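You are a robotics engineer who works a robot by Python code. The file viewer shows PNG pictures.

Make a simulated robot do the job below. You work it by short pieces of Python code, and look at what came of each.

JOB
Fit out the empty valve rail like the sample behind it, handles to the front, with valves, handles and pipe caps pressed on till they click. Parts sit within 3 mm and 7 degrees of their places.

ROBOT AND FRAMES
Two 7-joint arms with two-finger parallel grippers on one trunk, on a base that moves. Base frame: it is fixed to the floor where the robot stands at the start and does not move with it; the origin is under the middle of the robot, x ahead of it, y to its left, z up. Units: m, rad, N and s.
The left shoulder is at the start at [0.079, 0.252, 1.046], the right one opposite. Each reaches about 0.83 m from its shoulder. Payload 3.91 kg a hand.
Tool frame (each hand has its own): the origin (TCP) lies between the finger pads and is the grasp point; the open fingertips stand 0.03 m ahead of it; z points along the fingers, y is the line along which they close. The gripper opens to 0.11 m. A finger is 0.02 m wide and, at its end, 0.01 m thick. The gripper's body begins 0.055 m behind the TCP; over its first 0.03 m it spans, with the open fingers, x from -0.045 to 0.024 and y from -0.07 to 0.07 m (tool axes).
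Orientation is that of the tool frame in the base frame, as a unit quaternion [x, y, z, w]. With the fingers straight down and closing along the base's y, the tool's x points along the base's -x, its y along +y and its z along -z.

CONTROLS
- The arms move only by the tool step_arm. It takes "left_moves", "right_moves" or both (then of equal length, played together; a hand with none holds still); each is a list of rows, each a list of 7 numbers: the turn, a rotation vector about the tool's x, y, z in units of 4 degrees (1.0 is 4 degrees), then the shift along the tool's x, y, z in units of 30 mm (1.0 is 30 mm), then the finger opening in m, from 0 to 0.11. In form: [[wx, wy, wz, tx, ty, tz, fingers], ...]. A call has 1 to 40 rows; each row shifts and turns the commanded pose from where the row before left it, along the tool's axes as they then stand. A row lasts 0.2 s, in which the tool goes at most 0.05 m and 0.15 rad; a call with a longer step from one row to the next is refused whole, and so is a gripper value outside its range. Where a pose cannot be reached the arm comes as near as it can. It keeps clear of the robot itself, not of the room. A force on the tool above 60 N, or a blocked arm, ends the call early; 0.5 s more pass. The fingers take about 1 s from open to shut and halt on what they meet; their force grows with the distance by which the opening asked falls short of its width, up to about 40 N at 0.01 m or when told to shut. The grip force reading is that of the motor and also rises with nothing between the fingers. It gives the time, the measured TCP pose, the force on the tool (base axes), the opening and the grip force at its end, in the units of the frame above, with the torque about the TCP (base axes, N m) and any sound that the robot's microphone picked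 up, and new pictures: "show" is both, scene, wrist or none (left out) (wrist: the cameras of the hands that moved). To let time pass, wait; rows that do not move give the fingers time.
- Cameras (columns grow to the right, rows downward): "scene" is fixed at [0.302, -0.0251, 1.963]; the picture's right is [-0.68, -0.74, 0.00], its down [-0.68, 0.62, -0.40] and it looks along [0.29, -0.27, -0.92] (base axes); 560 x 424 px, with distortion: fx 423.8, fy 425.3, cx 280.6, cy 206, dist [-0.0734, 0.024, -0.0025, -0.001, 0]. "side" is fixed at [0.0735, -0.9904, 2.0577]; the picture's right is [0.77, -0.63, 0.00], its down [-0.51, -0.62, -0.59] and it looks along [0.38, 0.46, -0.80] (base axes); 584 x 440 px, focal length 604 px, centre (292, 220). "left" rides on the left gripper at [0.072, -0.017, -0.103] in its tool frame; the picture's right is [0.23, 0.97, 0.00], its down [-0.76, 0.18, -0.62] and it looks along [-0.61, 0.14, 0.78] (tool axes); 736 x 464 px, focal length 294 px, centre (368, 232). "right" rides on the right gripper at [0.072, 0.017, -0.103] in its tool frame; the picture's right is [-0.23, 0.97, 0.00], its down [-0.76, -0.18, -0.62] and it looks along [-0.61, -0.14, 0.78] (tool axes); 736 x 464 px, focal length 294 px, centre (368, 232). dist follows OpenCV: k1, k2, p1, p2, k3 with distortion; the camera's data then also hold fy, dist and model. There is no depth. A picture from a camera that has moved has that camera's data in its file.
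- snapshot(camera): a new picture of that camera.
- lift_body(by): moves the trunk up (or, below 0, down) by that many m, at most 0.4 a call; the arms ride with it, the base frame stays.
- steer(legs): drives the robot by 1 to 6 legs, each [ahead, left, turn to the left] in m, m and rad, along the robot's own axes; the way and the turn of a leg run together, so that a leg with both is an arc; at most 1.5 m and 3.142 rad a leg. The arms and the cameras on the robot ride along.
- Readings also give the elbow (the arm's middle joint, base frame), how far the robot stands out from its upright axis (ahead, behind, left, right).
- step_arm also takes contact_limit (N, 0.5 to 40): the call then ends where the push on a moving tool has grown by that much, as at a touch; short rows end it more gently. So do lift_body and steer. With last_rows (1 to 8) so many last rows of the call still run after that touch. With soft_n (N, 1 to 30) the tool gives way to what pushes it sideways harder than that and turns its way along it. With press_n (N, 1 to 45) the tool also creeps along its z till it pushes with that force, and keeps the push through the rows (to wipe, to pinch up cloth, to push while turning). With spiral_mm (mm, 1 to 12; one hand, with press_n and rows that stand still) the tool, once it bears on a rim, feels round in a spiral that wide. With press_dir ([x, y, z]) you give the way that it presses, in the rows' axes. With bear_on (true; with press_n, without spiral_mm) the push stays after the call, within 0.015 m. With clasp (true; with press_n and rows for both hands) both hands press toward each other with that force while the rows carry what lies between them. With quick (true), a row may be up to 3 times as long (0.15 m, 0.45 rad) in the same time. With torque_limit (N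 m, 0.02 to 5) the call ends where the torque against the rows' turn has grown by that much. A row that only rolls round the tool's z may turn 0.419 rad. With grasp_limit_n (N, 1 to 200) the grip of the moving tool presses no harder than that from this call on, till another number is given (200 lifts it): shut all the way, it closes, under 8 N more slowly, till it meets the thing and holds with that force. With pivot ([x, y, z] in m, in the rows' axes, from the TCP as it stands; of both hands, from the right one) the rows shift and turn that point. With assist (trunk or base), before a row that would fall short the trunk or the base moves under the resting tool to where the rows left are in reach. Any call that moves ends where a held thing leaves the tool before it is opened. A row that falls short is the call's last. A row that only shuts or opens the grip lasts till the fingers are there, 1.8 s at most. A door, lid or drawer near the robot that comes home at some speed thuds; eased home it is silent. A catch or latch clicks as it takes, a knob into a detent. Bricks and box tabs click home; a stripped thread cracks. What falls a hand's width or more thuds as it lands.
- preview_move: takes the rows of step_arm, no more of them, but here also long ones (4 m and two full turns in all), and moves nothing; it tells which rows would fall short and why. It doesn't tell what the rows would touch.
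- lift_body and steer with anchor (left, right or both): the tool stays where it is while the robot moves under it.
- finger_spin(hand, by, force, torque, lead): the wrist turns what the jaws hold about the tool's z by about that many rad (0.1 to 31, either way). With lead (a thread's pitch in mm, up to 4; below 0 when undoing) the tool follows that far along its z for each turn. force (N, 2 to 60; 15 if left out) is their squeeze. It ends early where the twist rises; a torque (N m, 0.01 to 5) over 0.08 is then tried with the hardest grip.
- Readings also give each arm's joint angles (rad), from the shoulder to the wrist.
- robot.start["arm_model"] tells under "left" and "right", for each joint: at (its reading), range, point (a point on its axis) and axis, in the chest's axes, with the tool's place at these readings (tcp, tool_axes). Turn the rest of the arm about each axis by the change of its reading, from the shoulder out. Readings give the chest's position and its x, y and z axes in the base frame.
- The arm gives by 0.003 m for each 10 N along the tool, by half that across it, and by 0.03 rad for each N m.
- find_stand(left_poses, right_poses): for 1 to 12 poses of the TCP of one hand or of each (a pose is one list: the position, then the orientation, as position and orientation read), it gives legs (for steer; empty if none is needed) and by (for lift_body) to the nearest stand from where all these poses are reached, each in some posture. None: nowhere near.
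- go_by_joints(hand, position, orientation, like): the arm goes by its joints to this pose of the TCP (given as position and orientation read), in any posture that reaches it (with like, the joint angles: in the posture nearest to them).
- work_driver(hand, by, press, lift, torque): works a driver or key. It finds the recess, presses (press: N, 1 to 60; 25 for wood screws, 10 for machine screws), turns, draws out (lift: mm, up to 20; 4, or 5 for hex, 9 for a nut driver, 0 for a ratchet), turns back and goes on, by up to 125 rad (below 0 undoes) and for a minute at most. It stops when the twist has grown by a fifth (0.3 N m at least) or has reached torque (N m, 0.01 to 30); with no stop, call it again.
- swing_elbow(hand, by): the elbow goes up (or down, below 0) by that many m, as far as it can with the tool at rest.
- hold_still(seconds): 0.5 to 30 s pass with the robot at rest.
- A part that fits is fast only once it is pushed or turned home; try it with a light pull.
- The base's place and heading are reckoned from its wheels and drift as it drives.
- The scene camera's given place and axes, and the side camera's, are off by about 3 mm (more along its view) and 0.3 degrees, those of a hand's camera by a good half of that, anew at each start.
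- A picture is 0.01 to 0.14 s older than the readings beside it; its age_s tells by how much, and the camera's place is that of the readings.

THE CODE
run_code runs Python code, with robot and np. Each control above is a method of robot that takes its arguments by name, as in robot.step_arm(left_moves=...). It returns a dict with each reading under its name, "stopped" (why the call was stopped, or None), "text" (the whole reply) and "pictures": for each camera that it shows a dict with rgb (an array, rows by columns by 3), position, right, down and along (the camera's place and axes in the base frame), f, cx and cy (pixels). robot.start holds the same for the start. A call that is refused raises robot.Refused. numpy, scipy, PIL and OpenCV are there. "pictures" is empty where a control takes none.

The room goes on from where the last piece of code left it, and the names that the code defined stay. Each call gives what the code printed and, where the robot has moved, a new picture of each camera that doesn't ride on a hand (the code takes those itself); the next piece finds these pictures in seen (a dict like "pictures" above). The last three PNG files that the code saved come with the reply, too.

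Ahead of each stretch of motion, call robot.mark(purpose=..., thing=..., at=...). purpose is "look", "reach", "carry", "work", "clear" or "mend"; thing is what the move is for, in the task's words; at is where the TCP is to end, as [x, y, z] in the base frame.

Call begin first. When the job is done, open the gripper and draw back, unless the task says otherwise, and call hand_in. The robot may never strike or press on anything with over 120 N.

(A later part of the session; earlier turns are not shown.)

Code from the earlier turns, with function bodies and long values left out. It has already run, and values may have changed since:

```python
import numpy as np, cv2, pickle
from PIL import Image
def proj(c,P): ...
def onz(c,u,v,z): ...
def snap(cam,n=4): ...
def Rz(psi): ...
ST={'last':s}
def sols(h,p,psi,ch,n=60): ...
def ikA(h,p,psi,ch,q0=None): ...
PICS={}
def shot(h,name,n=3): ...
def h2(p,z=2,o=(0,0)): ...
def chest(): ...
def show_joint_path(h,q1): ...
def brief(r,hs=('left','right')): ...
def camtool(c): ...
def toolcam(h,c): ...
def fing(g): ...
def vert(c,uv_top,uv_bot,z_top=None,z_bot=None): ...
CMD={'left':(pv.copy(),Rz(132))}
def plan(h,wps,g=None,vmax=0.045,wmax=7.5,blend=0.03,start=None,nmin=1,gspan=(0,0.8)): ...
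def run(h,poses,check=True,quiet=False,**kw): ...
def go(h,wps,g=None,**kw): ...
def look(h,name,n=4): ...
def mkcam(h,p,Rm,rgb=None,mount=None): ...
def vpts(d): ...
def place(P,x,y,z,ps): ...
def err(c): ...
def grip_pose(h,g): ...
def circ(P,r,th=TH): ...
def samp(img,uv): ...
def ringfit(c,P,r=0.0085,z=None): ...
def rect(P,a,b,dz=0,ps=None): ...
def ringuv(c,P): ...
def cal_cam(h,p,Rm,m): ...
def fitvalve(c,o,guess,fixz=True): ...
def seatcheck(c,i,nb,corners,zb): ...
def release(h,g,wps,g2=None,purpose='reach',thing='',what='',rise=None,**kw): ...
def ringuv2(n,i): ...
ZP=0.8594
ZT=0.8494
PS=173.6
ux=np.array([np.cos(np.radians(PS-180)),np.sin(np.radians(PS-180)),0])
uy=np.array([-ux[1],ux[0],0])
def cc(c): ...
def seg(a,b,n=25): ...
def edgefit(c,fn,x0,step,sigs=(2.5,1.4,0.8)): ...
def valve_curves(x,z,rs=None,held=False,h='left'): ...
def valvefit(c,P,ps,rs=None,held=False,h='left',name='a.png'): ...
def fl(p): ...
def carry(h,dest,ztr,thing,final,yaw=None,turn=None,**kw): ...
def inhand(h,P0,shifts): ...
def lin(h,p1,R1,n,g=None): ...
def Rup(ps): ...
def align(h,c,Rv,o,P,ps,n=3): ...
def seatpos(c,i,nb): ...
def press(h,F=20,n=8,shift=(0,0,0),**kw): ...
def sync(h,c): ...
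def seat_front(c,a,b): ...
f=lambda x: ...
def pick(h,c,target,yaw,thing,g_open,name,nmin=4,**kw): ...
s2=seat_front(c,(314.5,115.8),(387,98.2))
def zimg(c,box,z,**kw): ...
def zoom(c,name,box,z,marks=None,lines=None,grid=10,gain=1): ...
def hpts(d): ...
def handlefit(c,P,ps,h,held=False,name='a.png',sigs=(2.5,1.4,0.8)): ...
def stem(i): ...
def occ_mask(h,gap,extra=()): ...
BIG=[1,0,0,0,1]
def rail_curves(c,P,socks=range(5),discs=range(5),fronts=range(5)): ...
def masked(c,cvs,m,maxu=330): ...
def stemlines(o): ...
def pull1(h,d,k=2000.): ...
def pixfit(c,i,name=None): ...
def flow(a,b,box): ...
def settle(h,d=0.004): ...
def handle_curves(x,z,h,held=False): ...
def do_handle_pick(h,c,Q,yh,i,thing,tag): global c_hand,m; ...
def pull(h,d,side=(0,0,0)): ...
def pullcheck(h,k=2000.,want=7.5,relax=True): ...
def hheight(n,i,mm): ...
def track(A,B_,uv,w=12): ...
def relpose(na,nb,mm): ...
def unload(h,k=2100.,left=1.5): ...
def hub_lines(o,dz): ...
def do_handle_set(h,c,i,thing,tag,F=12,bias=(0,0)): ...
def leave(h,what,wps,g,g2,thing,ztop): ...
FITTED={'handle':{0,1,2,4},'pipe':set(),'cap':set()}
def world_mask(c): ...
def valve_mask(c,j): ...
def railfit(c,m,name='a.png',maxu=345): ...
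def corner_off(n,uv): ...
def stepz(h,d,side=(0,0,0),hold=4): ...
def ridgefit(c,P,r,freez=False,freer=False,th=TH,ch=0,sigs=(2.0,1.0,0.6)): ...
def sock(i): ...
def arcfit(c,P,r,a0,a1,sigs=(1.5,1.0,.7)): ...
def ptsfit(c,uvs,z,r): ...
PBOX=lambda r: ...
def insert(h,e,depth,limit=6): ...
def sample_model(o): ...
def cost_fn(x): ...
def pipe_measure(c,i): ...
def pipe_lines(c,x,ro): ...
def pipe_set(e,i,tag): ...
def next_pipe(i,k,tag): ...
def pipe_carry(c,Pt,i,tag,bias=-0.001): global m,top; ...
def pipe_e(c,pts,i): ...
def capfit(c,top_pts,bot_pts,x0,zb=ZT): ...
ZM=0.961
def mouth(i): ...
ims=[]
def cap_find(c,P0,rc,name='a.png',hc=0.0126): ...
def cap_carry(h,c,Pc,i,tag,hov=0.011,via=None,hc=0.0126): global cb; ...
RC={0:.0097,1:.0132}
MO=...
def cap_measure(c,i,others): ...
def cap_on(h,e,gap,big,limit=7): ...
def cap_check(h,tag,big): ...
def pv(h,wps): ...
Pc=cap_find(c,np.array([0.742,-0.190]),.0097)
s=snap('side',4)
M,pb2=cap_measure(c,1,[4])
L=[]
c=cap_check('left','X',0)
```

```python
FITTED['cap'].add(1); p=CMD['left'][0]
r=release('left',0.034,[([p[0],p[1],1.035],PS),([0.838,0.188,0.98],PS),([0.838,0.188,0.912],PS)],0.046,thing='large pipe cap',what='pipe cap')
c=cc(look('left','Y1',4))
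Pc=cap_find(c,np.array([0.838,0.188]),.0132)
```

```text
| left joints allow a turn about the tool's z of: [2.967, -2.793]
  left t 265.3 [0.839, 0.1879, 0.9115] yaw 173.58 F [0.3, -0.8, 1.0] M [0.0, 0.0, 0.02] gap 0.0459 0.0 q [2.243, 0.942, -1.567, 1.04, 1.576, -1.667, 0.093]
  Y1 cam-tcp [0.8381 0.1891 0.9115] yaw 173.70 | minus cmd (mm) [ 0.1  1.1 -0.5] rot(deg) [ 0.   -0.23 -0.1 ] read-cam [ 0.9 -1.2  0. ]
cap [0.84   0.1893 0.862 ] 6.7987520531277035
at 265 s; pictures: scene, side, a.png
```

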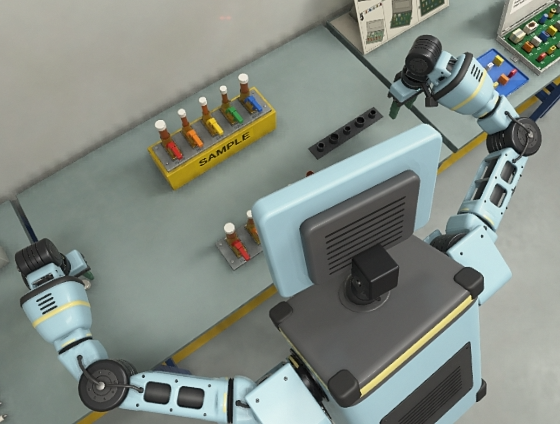

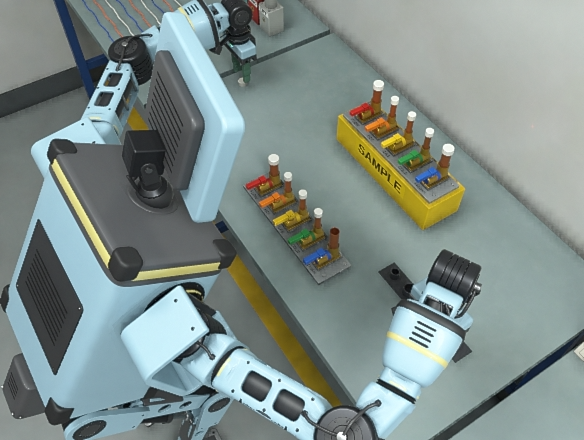

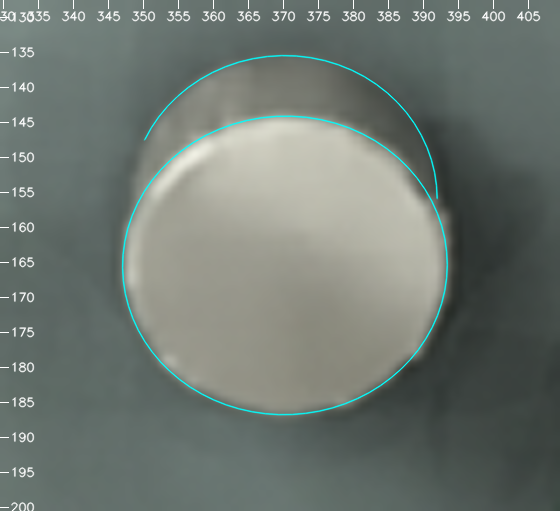

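```python
h='left'; rc=RC[1]; hc=0.0126; sync(h,c)
c=pick(h,c,[Pc[0],Pc[1],0.8822],PS,'large pipe cap',2*rc+0.015,'Y2')
g=ST['last'][h+'_finger_gap']; assert abs(g-2*rc)<0.003
th=np.radians(np.linspace(-45,40,30)); P0=np.r_[(c['p']+c['R']@[0,0,0.02])[:2],ZT+hc]
x,_=edgefit(c,lambda x:[circ(P0+ux*x[0],rc,th)],[0],[.0006],(2,1.5,1,.7)); cb=c['R'].T@(P0+ux*x[0]-[0,0,hc]-c['p']); print('cap bottom in tool',cb*1000)
d=MO[4]-Rz(PS)@cb
robot.mark(purpose='carry',thing='large pipe cap',at=fl(d-[0,0,0.010]))
r=robot.lift_body(by=0.07); ST['last']=r; print(r['text'])
```

```text
| left joints allow a turn about the tool's z of: [2.967, -2.793]
  left t 266.9 [0.8407, 0.1887, 0.8829] yaw 173.58 F [0.0, -0.9, 0.8] M [-0.02, 0.0, 0.0] gap 0.0248 39.9 q [2.187, 0.944, -1.562, 1.04, 1.569, -1.614, 0.091]
  Y2 cam-tcp [0.8393 0.1888 0.8831] yaw 173.70 | minus cmd (mm) [-0.8 -0.5  0.9] rot(deg) [-0.01 -0.3  -0.19] read-cam [ 1.4 -0.1 -0.2]
cap bottom in tool [ 0.1028 -0.0031 33.5912]
t: 268.4
left_position: [0.8401, 0.1897, 0.9526]
left_orientation: [0.056, 0.998, 0.001, 0.0]
left_contact_force: [0.3, -0.1, 0.6]
left_moment: [0.01, -0.01, -0.02]
left_finger_gap: 0.0248
left_grip_force: 40.1
left_joint angles: [1.777, 0.808, -0.812, 0.962, 1.073, -1.874, -0.009]
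left_elbow: [0.5413, 0.19, 1.0645]
right_position: [0.6004, -0.7601, 1.09]
right_orientation: [0.054, 0.999, 0.0, -0.002]
right_contact_force: [-0.7, 0.3, -0.2]
right_moment: [0.02, -0.01, -0.02]
right_finger_gap: 0.049
right_grip_force: 0.2
right_joint angles: [2.243, 1.218, -1.288, 1.632, 1.667, -2.011, 0.443]
right_elbow: [0.3279, -0.8221, 1.1466]
trunk travel left (down, up): [-0.379, 0.135]
robot x, y, heading: [0.1874, -0.2482, -0.109]
stands out: [0.652, 0.298, 0.567, 0.621]
chest position: [0.2346, -0.2537, 1.1249]
chest axes: [[0.8722, -0.0931, -0.4802], [0.1062, 0.9943, 0.0], [0.4775, -0.051, 0.8772]]
at 268 s; pictures: scene, side
```

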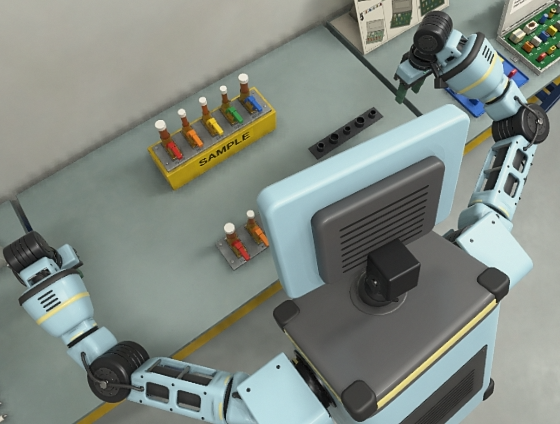

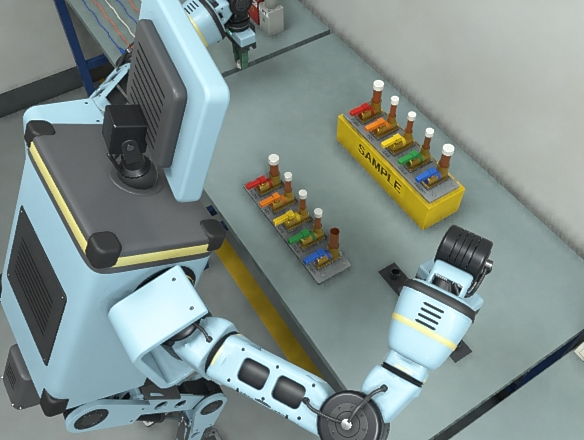

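```python
CMD['left']=(CMD['left'][0]+[0,0,0.07],CMD['left'][1]); CMD['right']=(CMD['right'][0]+[0,0,0.07],CMD['right'][1])
c=cc(look('left','Y2b',4)); sync('left',c)
p=CMD['left'][0]; hv=d+[0,0,0.011]
wps=[([0.78,0.0,1.03],PS),([hv[0],hv[1],1.03],PS),(hv,PS)]
print(pv('left',wps+[(hv-[0,0,0.026],PS)]))
go('left',wps)
print(ST['last']['left_elbow'])
c=cc(look('left','Y3',4)); M,pb2=cap_measure(c,4,[])
L=[]
for j in (3,2,1):
    rc=RC[BIG[j]]; th=np.radians(np.linspace(-100,100,50))
    x,sc=edgefit(c,lambda x:[circ([x[0],x[1],0.9625],rc,th)],MO[j][:2],[.0006,.0006],(2,1.4,.8)); print(j,x,((x-MO[j][:2])*1000).round(2)); L.append(circ(np.r_[x,0.9625],rc))
zoom(c,'b.png',(260,40,736,300),3,lines=L,grid=0)
```

```text
Y2b cam-tcp [0.8394 0.1886 0.9528] yaw 173.73 | minus cmd (mm) [-0.7 -0.7  0.6] rot(deg) [-0.03 -0.18 -0.23] read-cam [ 0.7  1.1 -0.2]
(19, 'every row is in reach')
  | left joints allow a turn about the tool's z of: [4.363, -1.571]
  left t 272.5 [0.6371, -0.4446, 1.0034] yaw 173.58 F [0.0, 0.4, -0.6] M [0.0, 0.01, 0.02] gap 0.0248 39.9 q [2.173, -0.232, -1.44, 1.138, 1.611, -1.709, 1.374]
[0.5808, -0.1418, 1.1508]
  Y3 cam-tcp [ 0.635  -0.4437  1.0031] yaw 173.74 | minus cmd (mm) [-2.7  0.3 -2.5] rot(deg) [-0.05 -0.3  -0.14] read-cam [ 2.1 -0.9  0.3]
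cap bottom [ 0.6361 -0.4441  0.9697] [ 0.636  -0.4442  0.9697] mouth [ 0.6376 -0.444   0.961 ] e [ 1.59  0.23 -8.66]
3 [ 0.6438 -0.38  ] [-1.01 -0.65]
2 [ 0.6513 -0.3158] [-0.79 -0.66]
1 [ 0.6587 -0.2516] [-1.52 -1.32]
at 273 s; pictures: scene, side, a.png, b.png
```

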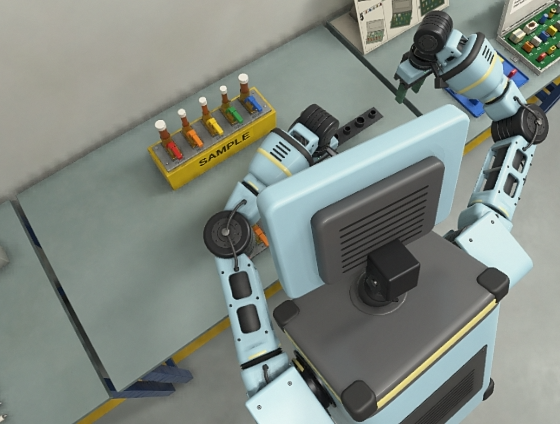

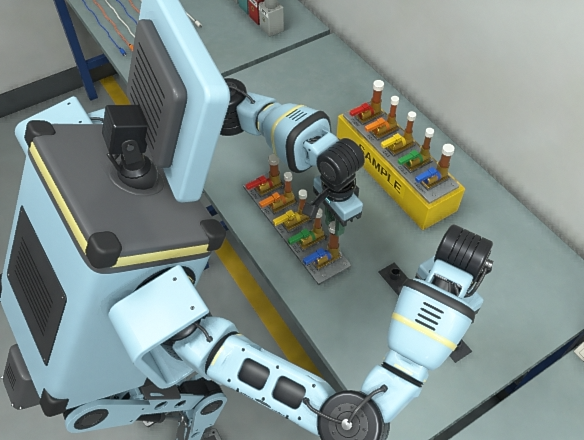

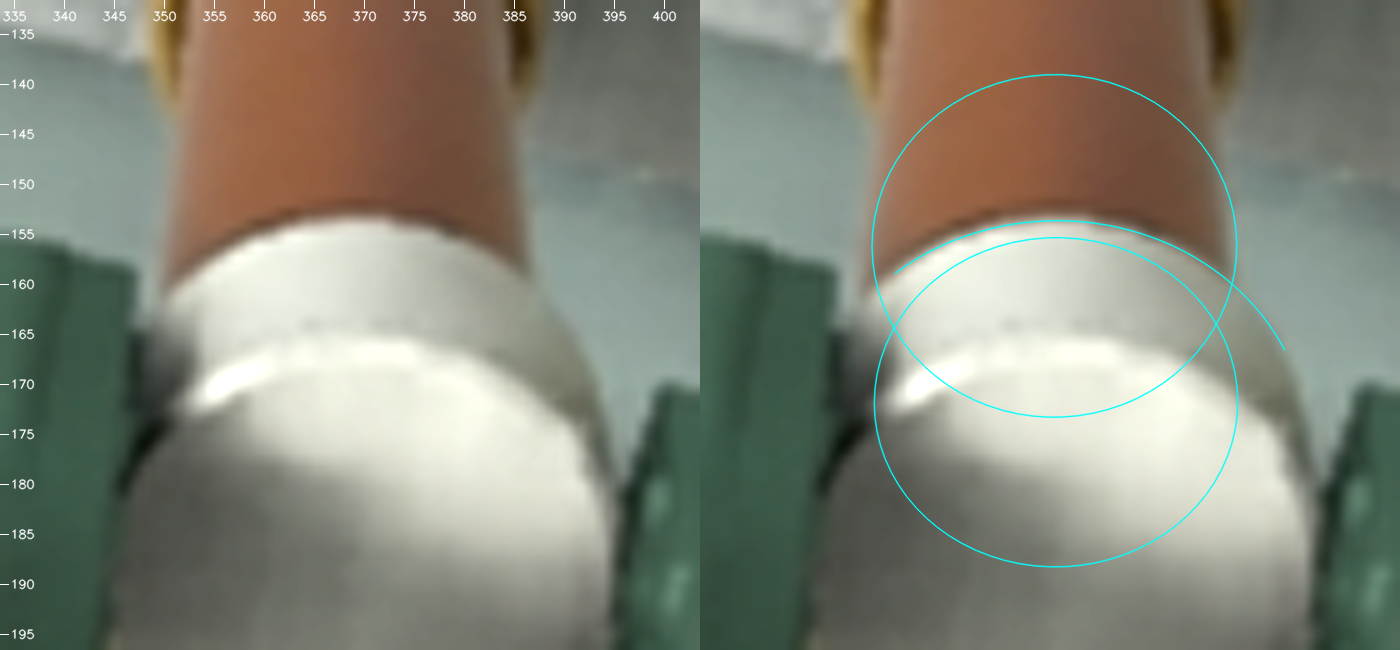

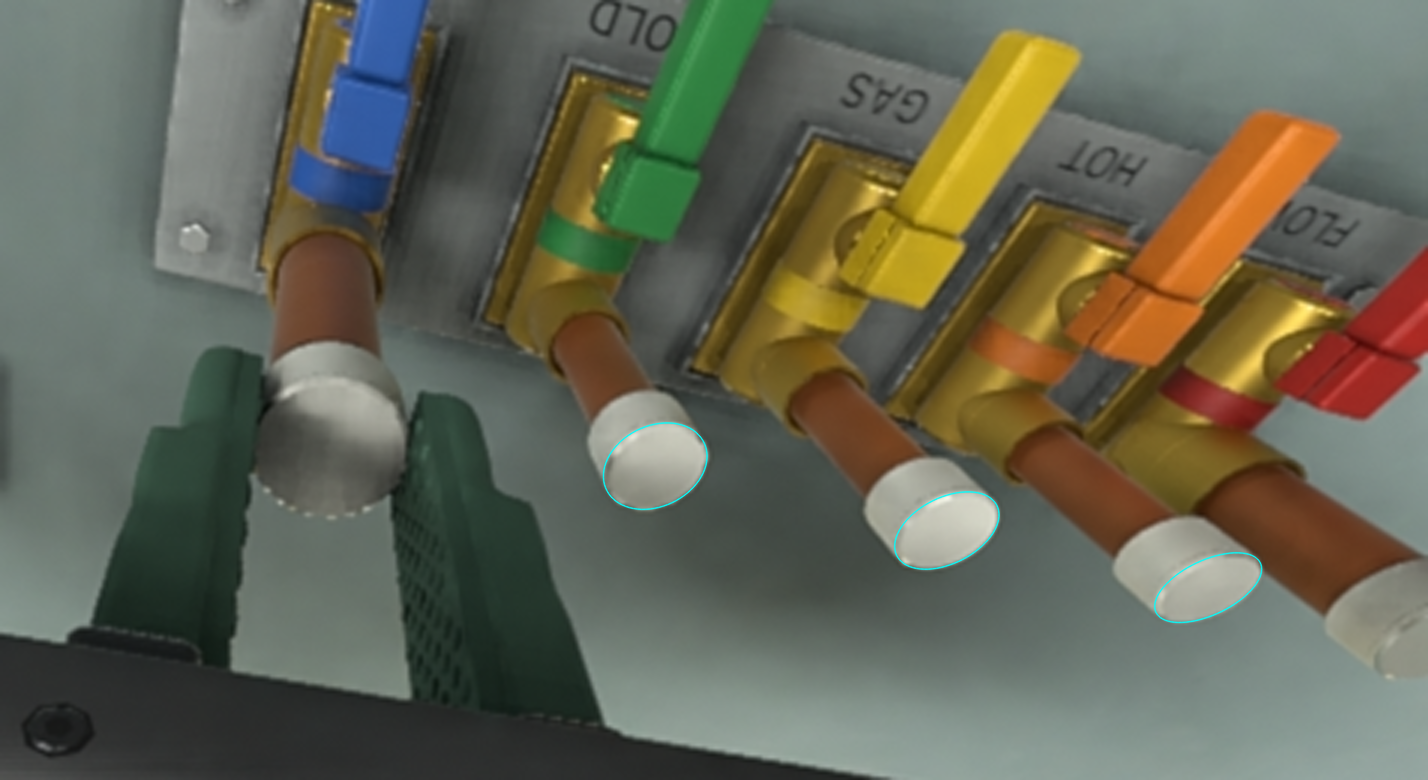

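```python
r=cap_on('left',np.array([0.0,-0.0002]),0.0105,1); c=cap_check('left','Y',1)
```

```text
STOPPED: stopped in row 12 (left hand): the force on the tool changed by as much as was asked; the commanded pose now lies on the row's line, as far along as the tool got
  | left joints allow a turn about the tool's z of: [4.363, -1.571] / heard: snap / stopped in row 12 (left hand): the force on the tool changed by as much as was asked; the commanded pose now lies on the row's line, as far along as the tool got
  left t 275.5 [0.6393, -0.4464, 0.982] yaw 173.58 F [-1.4, 1.9, 0.3] M [0.08, 0.1, -0.01] gap 0.0248 40.4 q [2.136, -0.236, -1.459, 1.134, 1.585, -1.688, 1.368]
  Y5 cam-tcp [ 0.6377 -0.4443  0.983 ] yaw 173.72 | minus cmd (mm) [-0.  -0.1  1. ] rot(deg) [-0.26 -0.11 -0.12] read-cam [ 1.6 -2.1 -1. ]
cap bottom [ 0.6385 -0.4452  0.9489] depth 12.1
at 275 s; pictures: scene, side, a.png
```

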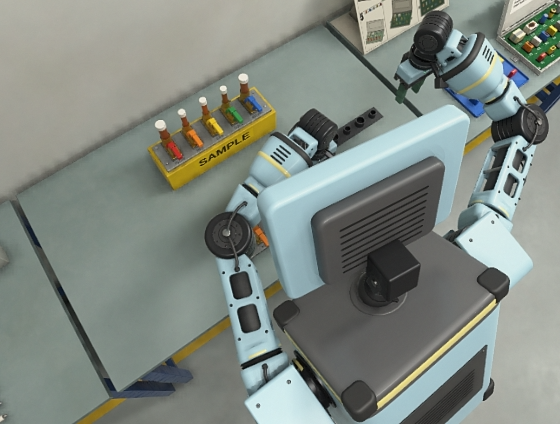

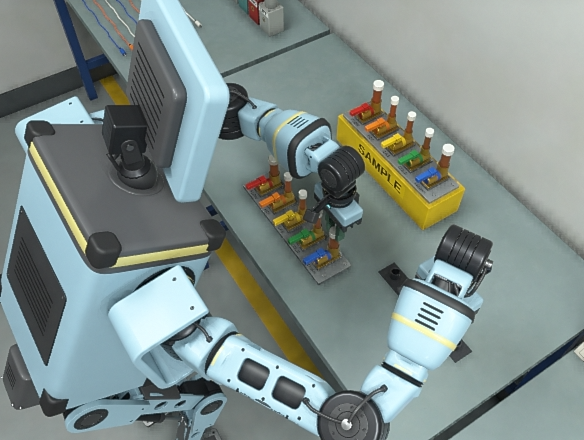

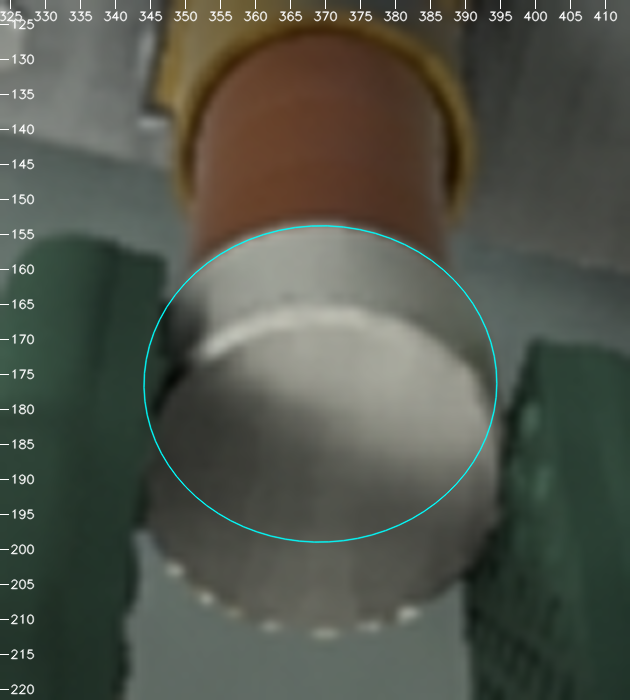

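```python
FITTED['cap'].add(4); p=CMD['left'][0]
wps=[([p[0],p[1],1.05],PS),([0.64,0.05,1.08],PS)]
print(pv('left',wps))
robot.mark(purpose='clear',thing='pipe cap',at=[0.64,0.05,1.08])
run('left',[(CMD['left'][0],CMD['left'][1],0.044)],check=False,quiet=True)
cf=cc(look('left','Z0',4)); Image.fromarray(cf['rgb'].astype(np.uint8)).save('c.png')
go('left',wps,0.055)
s=snap('side',10); zoom(s,'a.png',(235,65,480,295),5,grid=0)
s2=snap('scene',10); zoom(s2,'b.png',(135,60,330,280),5,grid=0)
```

```text
(15, "left hand would fall short: row 2 (row 2: the arm would meet the robot's body; short by 0.014 m and 0.0 rad; another posture of the arm reaches the last pose; with assist the robot looks for a place from which the rows are in reach)")
  Z0 cam-tcp [ 0.6387 -0.4467  0.9846] yaw 173.75 | minus cmd (mm) [ 0.9 -2.5  2.6] rot(deg) [-0.17 -0.11 -0.15] read-cam [ 0.7  1.4 -2. ]
PREVIEW: left hand would fall short: row 2 (row 2: the arm would meet the robot's body; short by 0.014 m and 0.0 rad; another posture of the arm reaches the last pose; with assist the robot looks for a place from which the rows are in reach)
Traceback (most recent call last):
  File "code137", line 7, in <module>
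    go('left',wps,0.055)
    ~~^^^^^^^^^^^^^^^^^^
  File "code18", line 38, in go
    return run(h,plan(h,wps,g,**pk),**kw)
  File "code18", line 31, in run
    if 'short' in t: print('PREVIEW:',t); raise RuntimeError('preview')
                                          ^^^^^^^^^^^^^^^^^^^^^^^^^^^^^
RuntimeError: preview
at 276 s; pictures: scene, side, c.png
```

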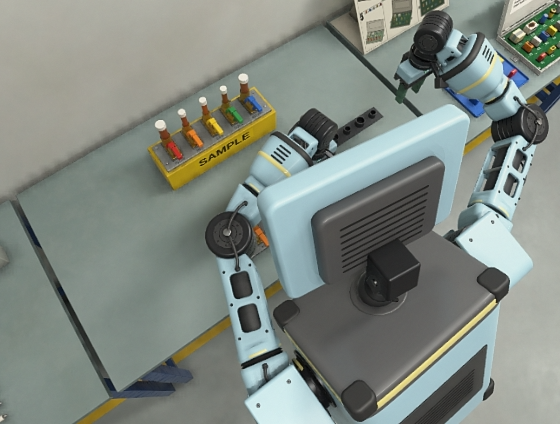

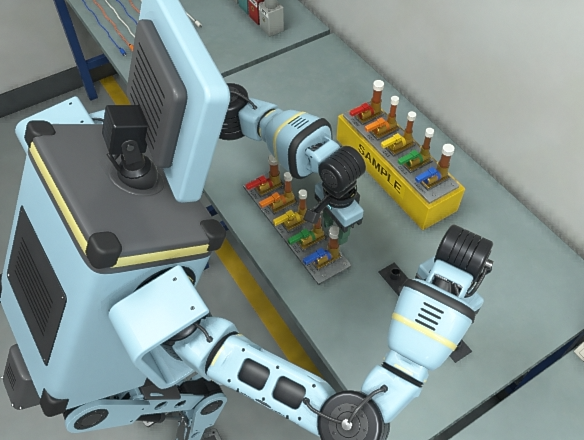

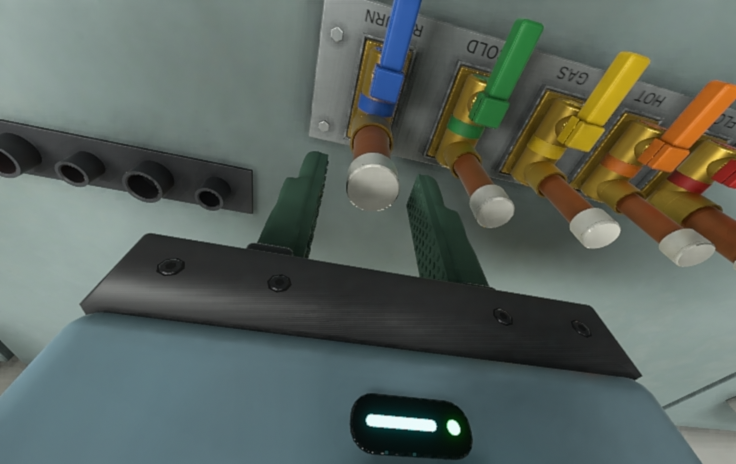

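```python
p=CMD['left'][0]
wps=[([p[0]+0.004,p[1],1.028],PS),([0.68,-0.30,1.04],PS),([0.66,0.05,1.07],PS)]
ps=plan('left',wps,0.055); print(np.array([q[0] for q in ps[:6]])); print(pv('left',wps))
```

```text
[[ 0.639  -0.4442  0.9969]
 [ 0.6435 -0.4357  1.0238]
 [ 0.6551 -0.3938  1.0322]
 [ 0.6666 -0.3506  1.0358]
 [ 0.6768 -0.307   1.0394]
 [ 0.6779 -0.2624  1.0432]]
(14, 'every row is in reach')
at 276 s; pictures: scene, side
```

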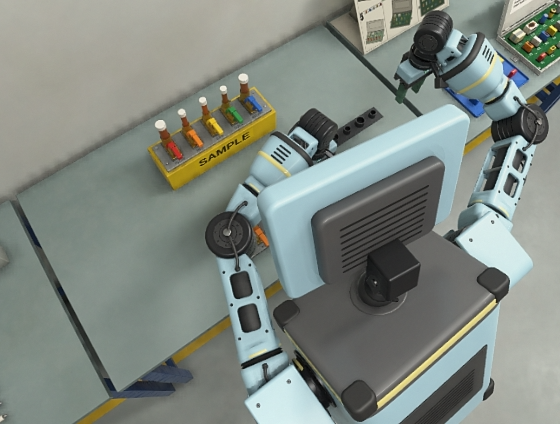

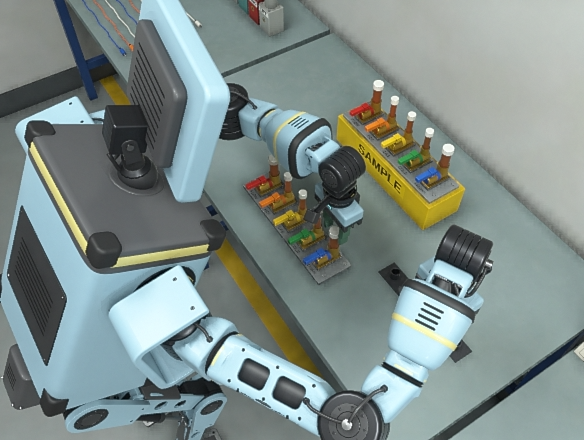

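```python
robot.mark(purpose='clear',thing='pipe cap',at=[0.66,0.05,1.07])
go('left',wps,0.055)
s=snap('side',10); zoom(s,'a.png',(235,65,480,295),5,grid=0)
s2=snap('scene',10); zoom(s2,'b.png',(135,60,330,280),5,grid=0)
cf=cc(look('left','Z1',4)); Image.fromarray(cf['rgb'].astype(np.uint8)).save('c.png')
```

```text
| left joints allow a turn about the tool's z of: [3.84, -2.094]
  left t 279.3 [0.6593, 0.0475, 1.0712] yaw 173.46 F [0.0, 0.4, 0.0] M [0.03, -0.02, -0.04] gap 0.0549 0.0 q [2.26, 1.143, -1.358, 1.943, 1.798, -1.897, 0.838]
  Z1 cam-tcp [0.6581 0.0482 1.0725] yaw 173.63 | minus cmd (mm) [-1.9 -1.8  2.5] rot(deg) [ 0.13 -0.15 -0.03] read-cam [ 1.2 -0.7 -1.3]
at 279 s; pictures: scene, side, a.png, b.png, c.png
```

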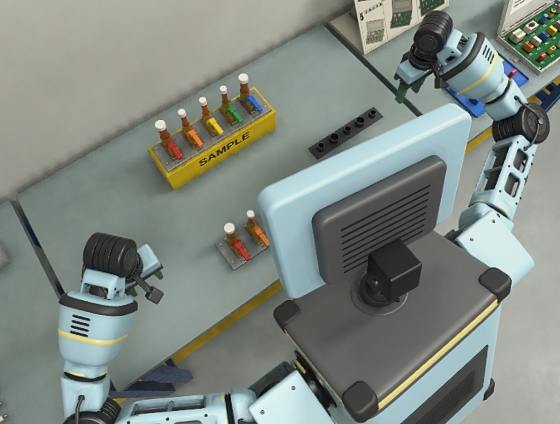

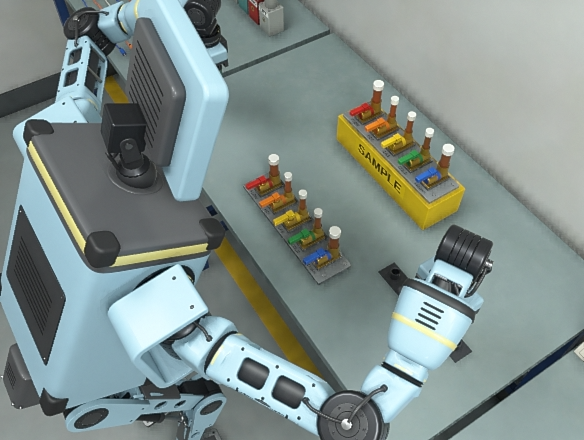

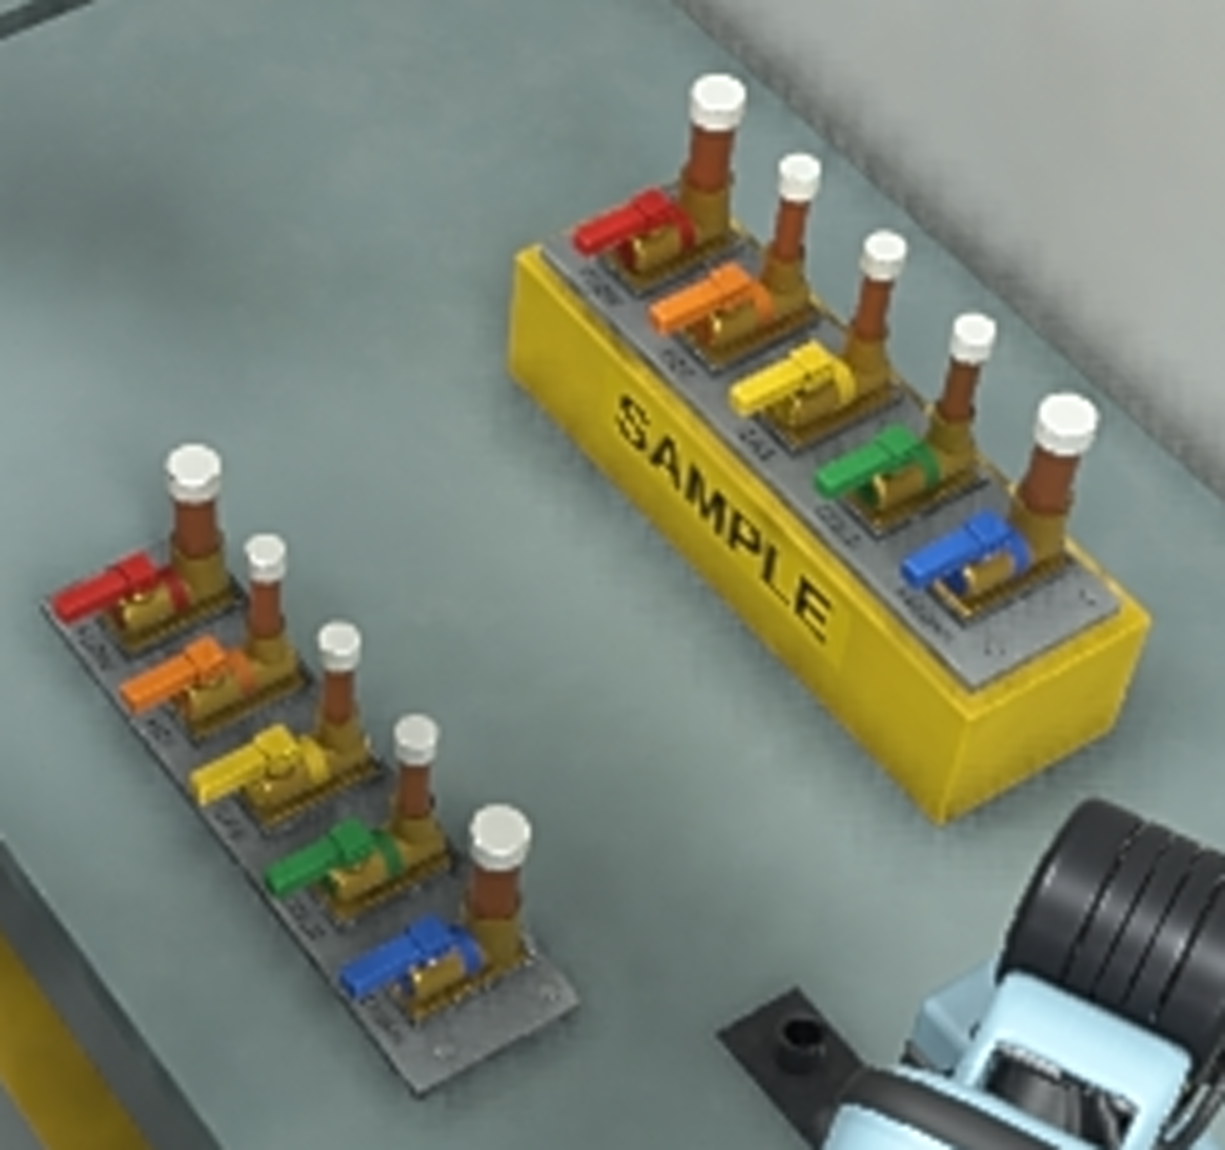

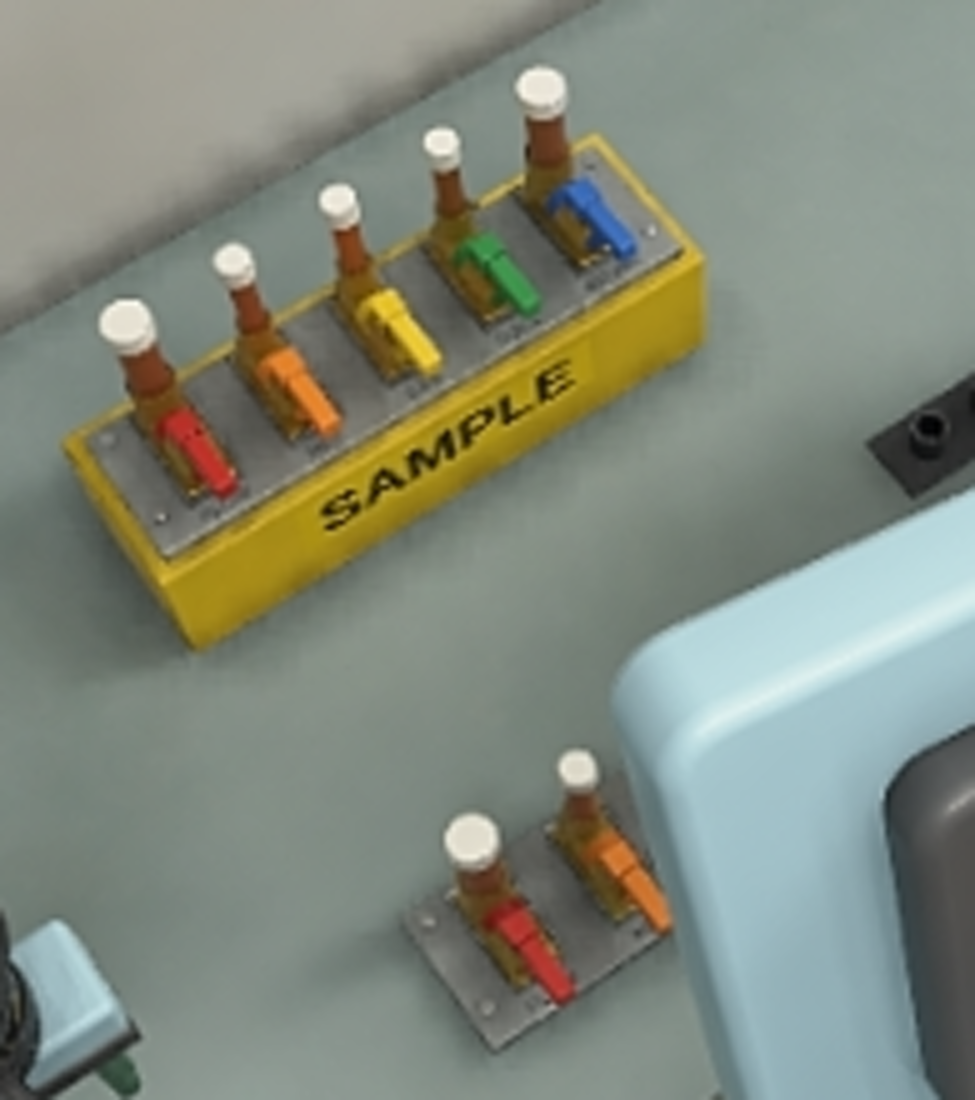

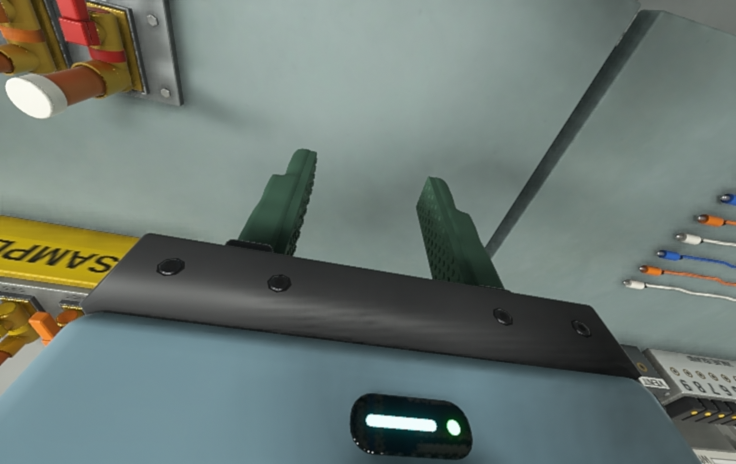

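```python
def ray(c,uv):
    a=onz(c,uv[0],uv[1],0.9); b=onz(c,uv[0],uv[1],1.0); return a,(b-a)/np.linalg.norm(b-a)
def tri2(obs):
    A=np.zeros((3,3));B=np.zeros(3)
    for c_,uv in obs:
        a,d_=ray(c_,uv); Mx=np.eye(3)-np.outer(d_,d_); A+=Mx; B+=Mx@a
    return np.linalg.solve(A,B)
views={0:['X3','X5','Z1'],1:['Y3','Z0','Y5'],2:['W3','X3','Y3','Z0'],3:['X3','Y3','Z0'],4:['Z0']}
for j,vs in views.items():
    obs=[]
    for v in vs:
        c_=cc(PICS[v]); rc=RC[BIG[j]]; th=np.radians(np.linspace(-100,100,50))
        x,sc=edgefit(c_,lambda x:[circ([x[0],x[1],0.9625],rc,th)],MO[j][:2],[.0006,.0006],(2,1.4,.8))
        obs.append((c_,proj(c_,np.r_[x,0.9625])[0])); print('  cap',j,v,'offset at z=103.1mm',((x-sock(j)[:2])*1000).round(1))
    if j in (0,2,3):
        P=tri2(obs); print('cap',j,'tri: height above plate %.1f'%((P[2]-ZP)*1000),'offset',((P-sock(j))[:2]*1000).round(1))
ims=[]
for v,b in (('Z0',(300,0,736,200)),('X3',(100,0,536,200))):
    c_=cc(PICS[v]); L=[]
    for j in range(5):
        s_=np.r_[stem(j)[:2],0.906]
        L.append(np.array([s_+ux*a+uy*b_ for a,b_ in ((.007,.007),(.007,-.007),(-.007,-.007),(-.007,.007),(.007,.007))])); L.append(np.array([s_,s_-ux*0.05]))
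    ims.append(zimg(c_,b,3,lines=L,grid=0))
Image.fromarray(np.vstack(ims)).save('a.png')
```

```text
cap 0 X3 offset at z=103.1mm [-0.8 -0.9]
  cap 0 X5 offset at z=103.1mm [-0.7 -0.3]
  cap 0 Z1 offset at z=103.1mm [-0.  -0.4]
Traceback (most recent call last):
  File "code140", line 16, in <module>
    P=tri2(obs); print('cap',j,'tri: height above plate %.1f'%((P[2]-ZP)*1000),'offset',((P-sock(j))[:2]*1000).round(1))
  File "code140", line 6, in tri2
    a,d_=ray(c_,uv); Mx=np.eye(3)-np.outer(d_,d_); A+=Mx; B+=Mx@a
         ~~~^^^^^^^
  File "code140", line 2, in ray
    a=onz(c,uv[0],uv[1],0.9); b=onz(c,uv[0],uv[1],1.0); return a,(b-a)/np.linalg.norm(b-a)
  File "code3", line 17, in onz
    d=ray(c,u,v); return c['position']+d*(z-c['position'][2])/d[2]
TypeError: ray() takes 2 positional arguments but 3 were given
at 279 s; pictures: none, as the robot has not moved
```

```python
def ray(c,u,v):
    d=c['along']+c['right']*(u-c['cx'])/c['f']+c['down']*(v-c['cy'])/c['f']; return d/np.linalg.norm(d)
c_=cc(PICS['Z0']); print(list(c_.keys())); uv=proj(c_,np.array([0.65,-0.3,0.96]))[0]; print(onz(c_,uv[0],uv[1],0.96))
def tri2(obs):
    A=np.zeros((3,3));B=np.zeros(3)
    for c_,uv in obs:
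        a=np.array(c_['position']); d_=ray(c_,*uv); Mx=np.eye(3)-np.outer(d_,d_); A+=Mx; B+=Mx@a
    return np.linalg.solve(A,B)
for j,vs in views.items():
    obs=[]
    for v in vs:
        c_=cc(PICS[v]); rc=RC[BIG[j]]; th=np.radians(np.linspace(-100,100,50))
        x,sc=edgefit(c_,lambda x:[circ([x[0],x[1],0.9625],rc,th)],MO[j][:2],[.0006,.0006],(2,1.4,.8))
        obs.append((c_,proj(c_,np.r_[x,0.9625])[0])); print('  cap',j,v,'offset at z=103.1mm',((x-sock(j)[:2])*1000).round(1))
    if j in (0,2,3):
        P=tri2(obs); print('cap',j,'tri: height above plate %.1f'%((P[2]-ZP)*1000),'offset',((P-sock(j))[:2]*1000).round(1))
ims=[]
for v,b in (('Z0',(300,0,736,200)),('X3',(100,0,536,200))):
    c_=cc(PICS[v]); L=[]
    for j in range(5):
        s_=np.r_[stem(j)[:2],0.906]
        L.append(np.array([s_+ux*a+uy*b_ for a,b_ in ((.007,.007),(.007,-.007),(-.007,-.007),(-.007,.007),(.007,.007))])); L.append(np.array([s_,s_-ux*0.05]))
    ims.append(zimg(c_,b,3,lines=L,grid=0))
Image.fromarray(np.vstack(ims)).save('a.png')
```

```text
['position', 'right', 'down', 'along', 'f', 'cx', 'cy', 'rgb', 'p', 'R']
[ 0.65 -0.3   0.96]
  cap 0 X3 offset at z=103.1mm [-0.8 -0.9]
  cap 0 X5 offset at z=103.1mm [-0.7 -0.3]
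  cap 0 Z1 offset at z=103.1mm [-0.  -0.4]
cap 0 tri: height above plate 102.8 offset [-0.4 -0.5]
  cap 1 Y3 offset at z=103.1mm [-1.2 -1.4]
  cap 1 Z0 offset at z=103.1mm [-0.  -0.2]
  cap 1 Y5 offset at z=103.1mm [-0.3 -1.6]
  cap 2 W3 offset at z=103.1mm [-0.6 -0.6]
  cap 2 X3 offset at z=103.1mm [-0.7 -1.1]
  cap 2 Y3 offset at z=103.1mm [-1.3 -1. ]
  cap 2 Z0 offset at z=103.1mm [-0.1  0.2]
cap 2 tri: height above plate 103.3 offset [-0.8 -0.7]
  cap 3 X3 offset at z=103.1mm [-1.  -0.7]
  cap 3 Y3 offset at z=103.1mm [-1.6 -0.7]
  cap 3 Z0 offset at z=103.1mm [-0.3  0.1]
cap 3 tri: height above plate 103.4 offset [-1.1 -0.4]
  cap 4 Z0 offset at z=103.1mm [-1.  -0.9]
at 279 s; pictures: a.png
```

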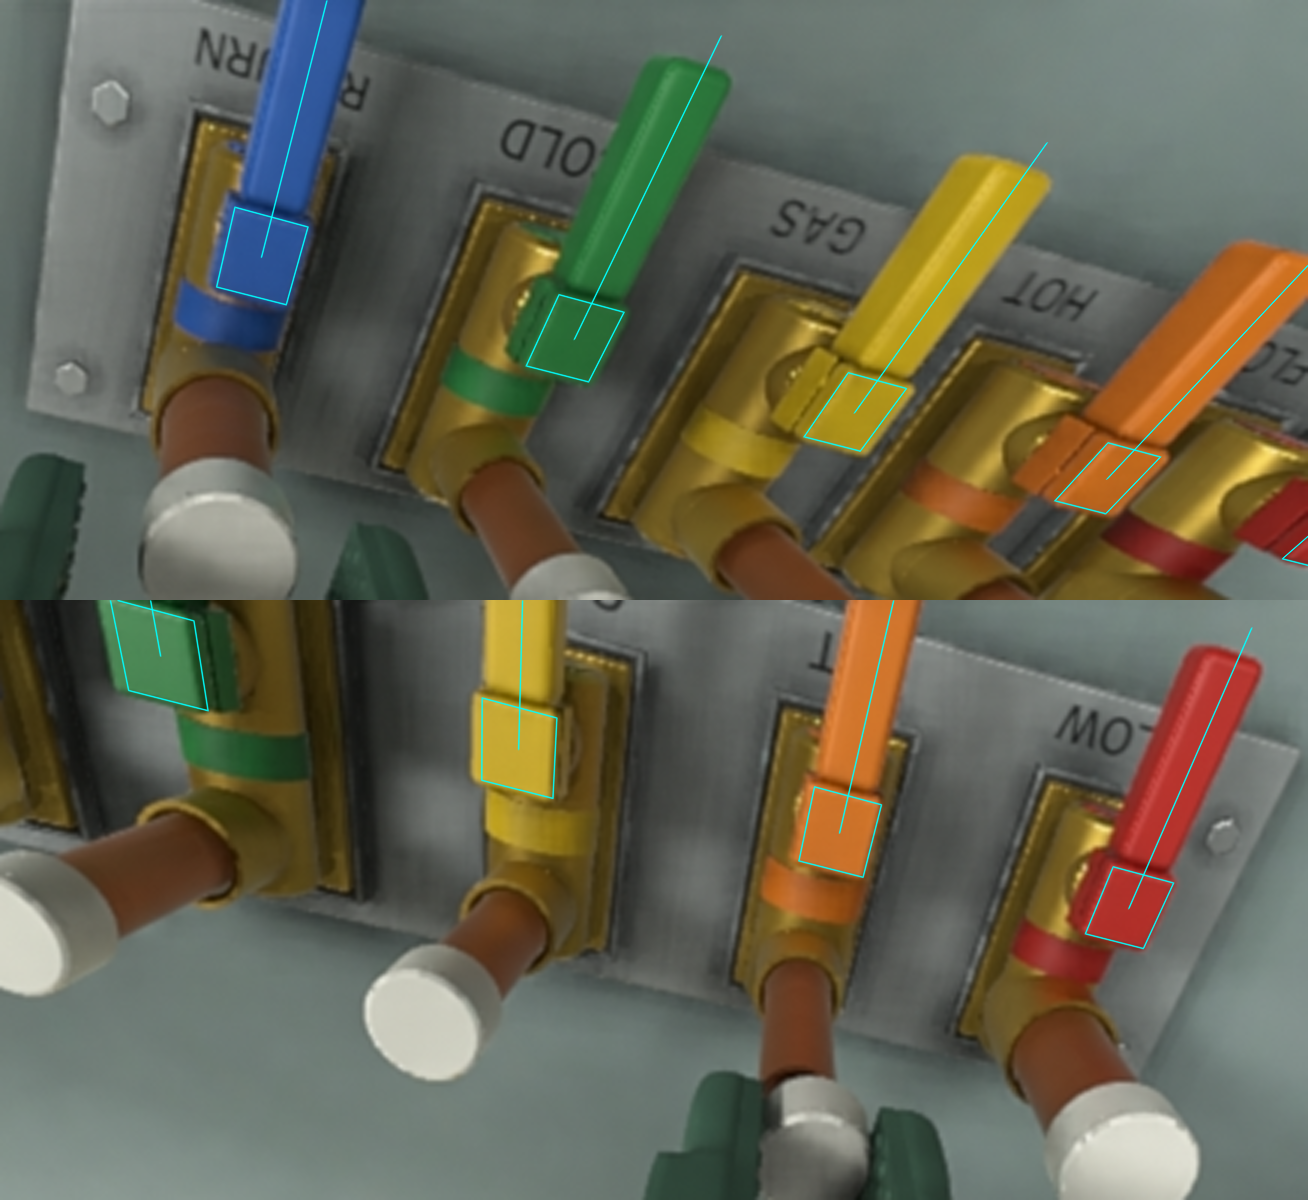

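Request:
hand_in()

```text
Handed in.
```

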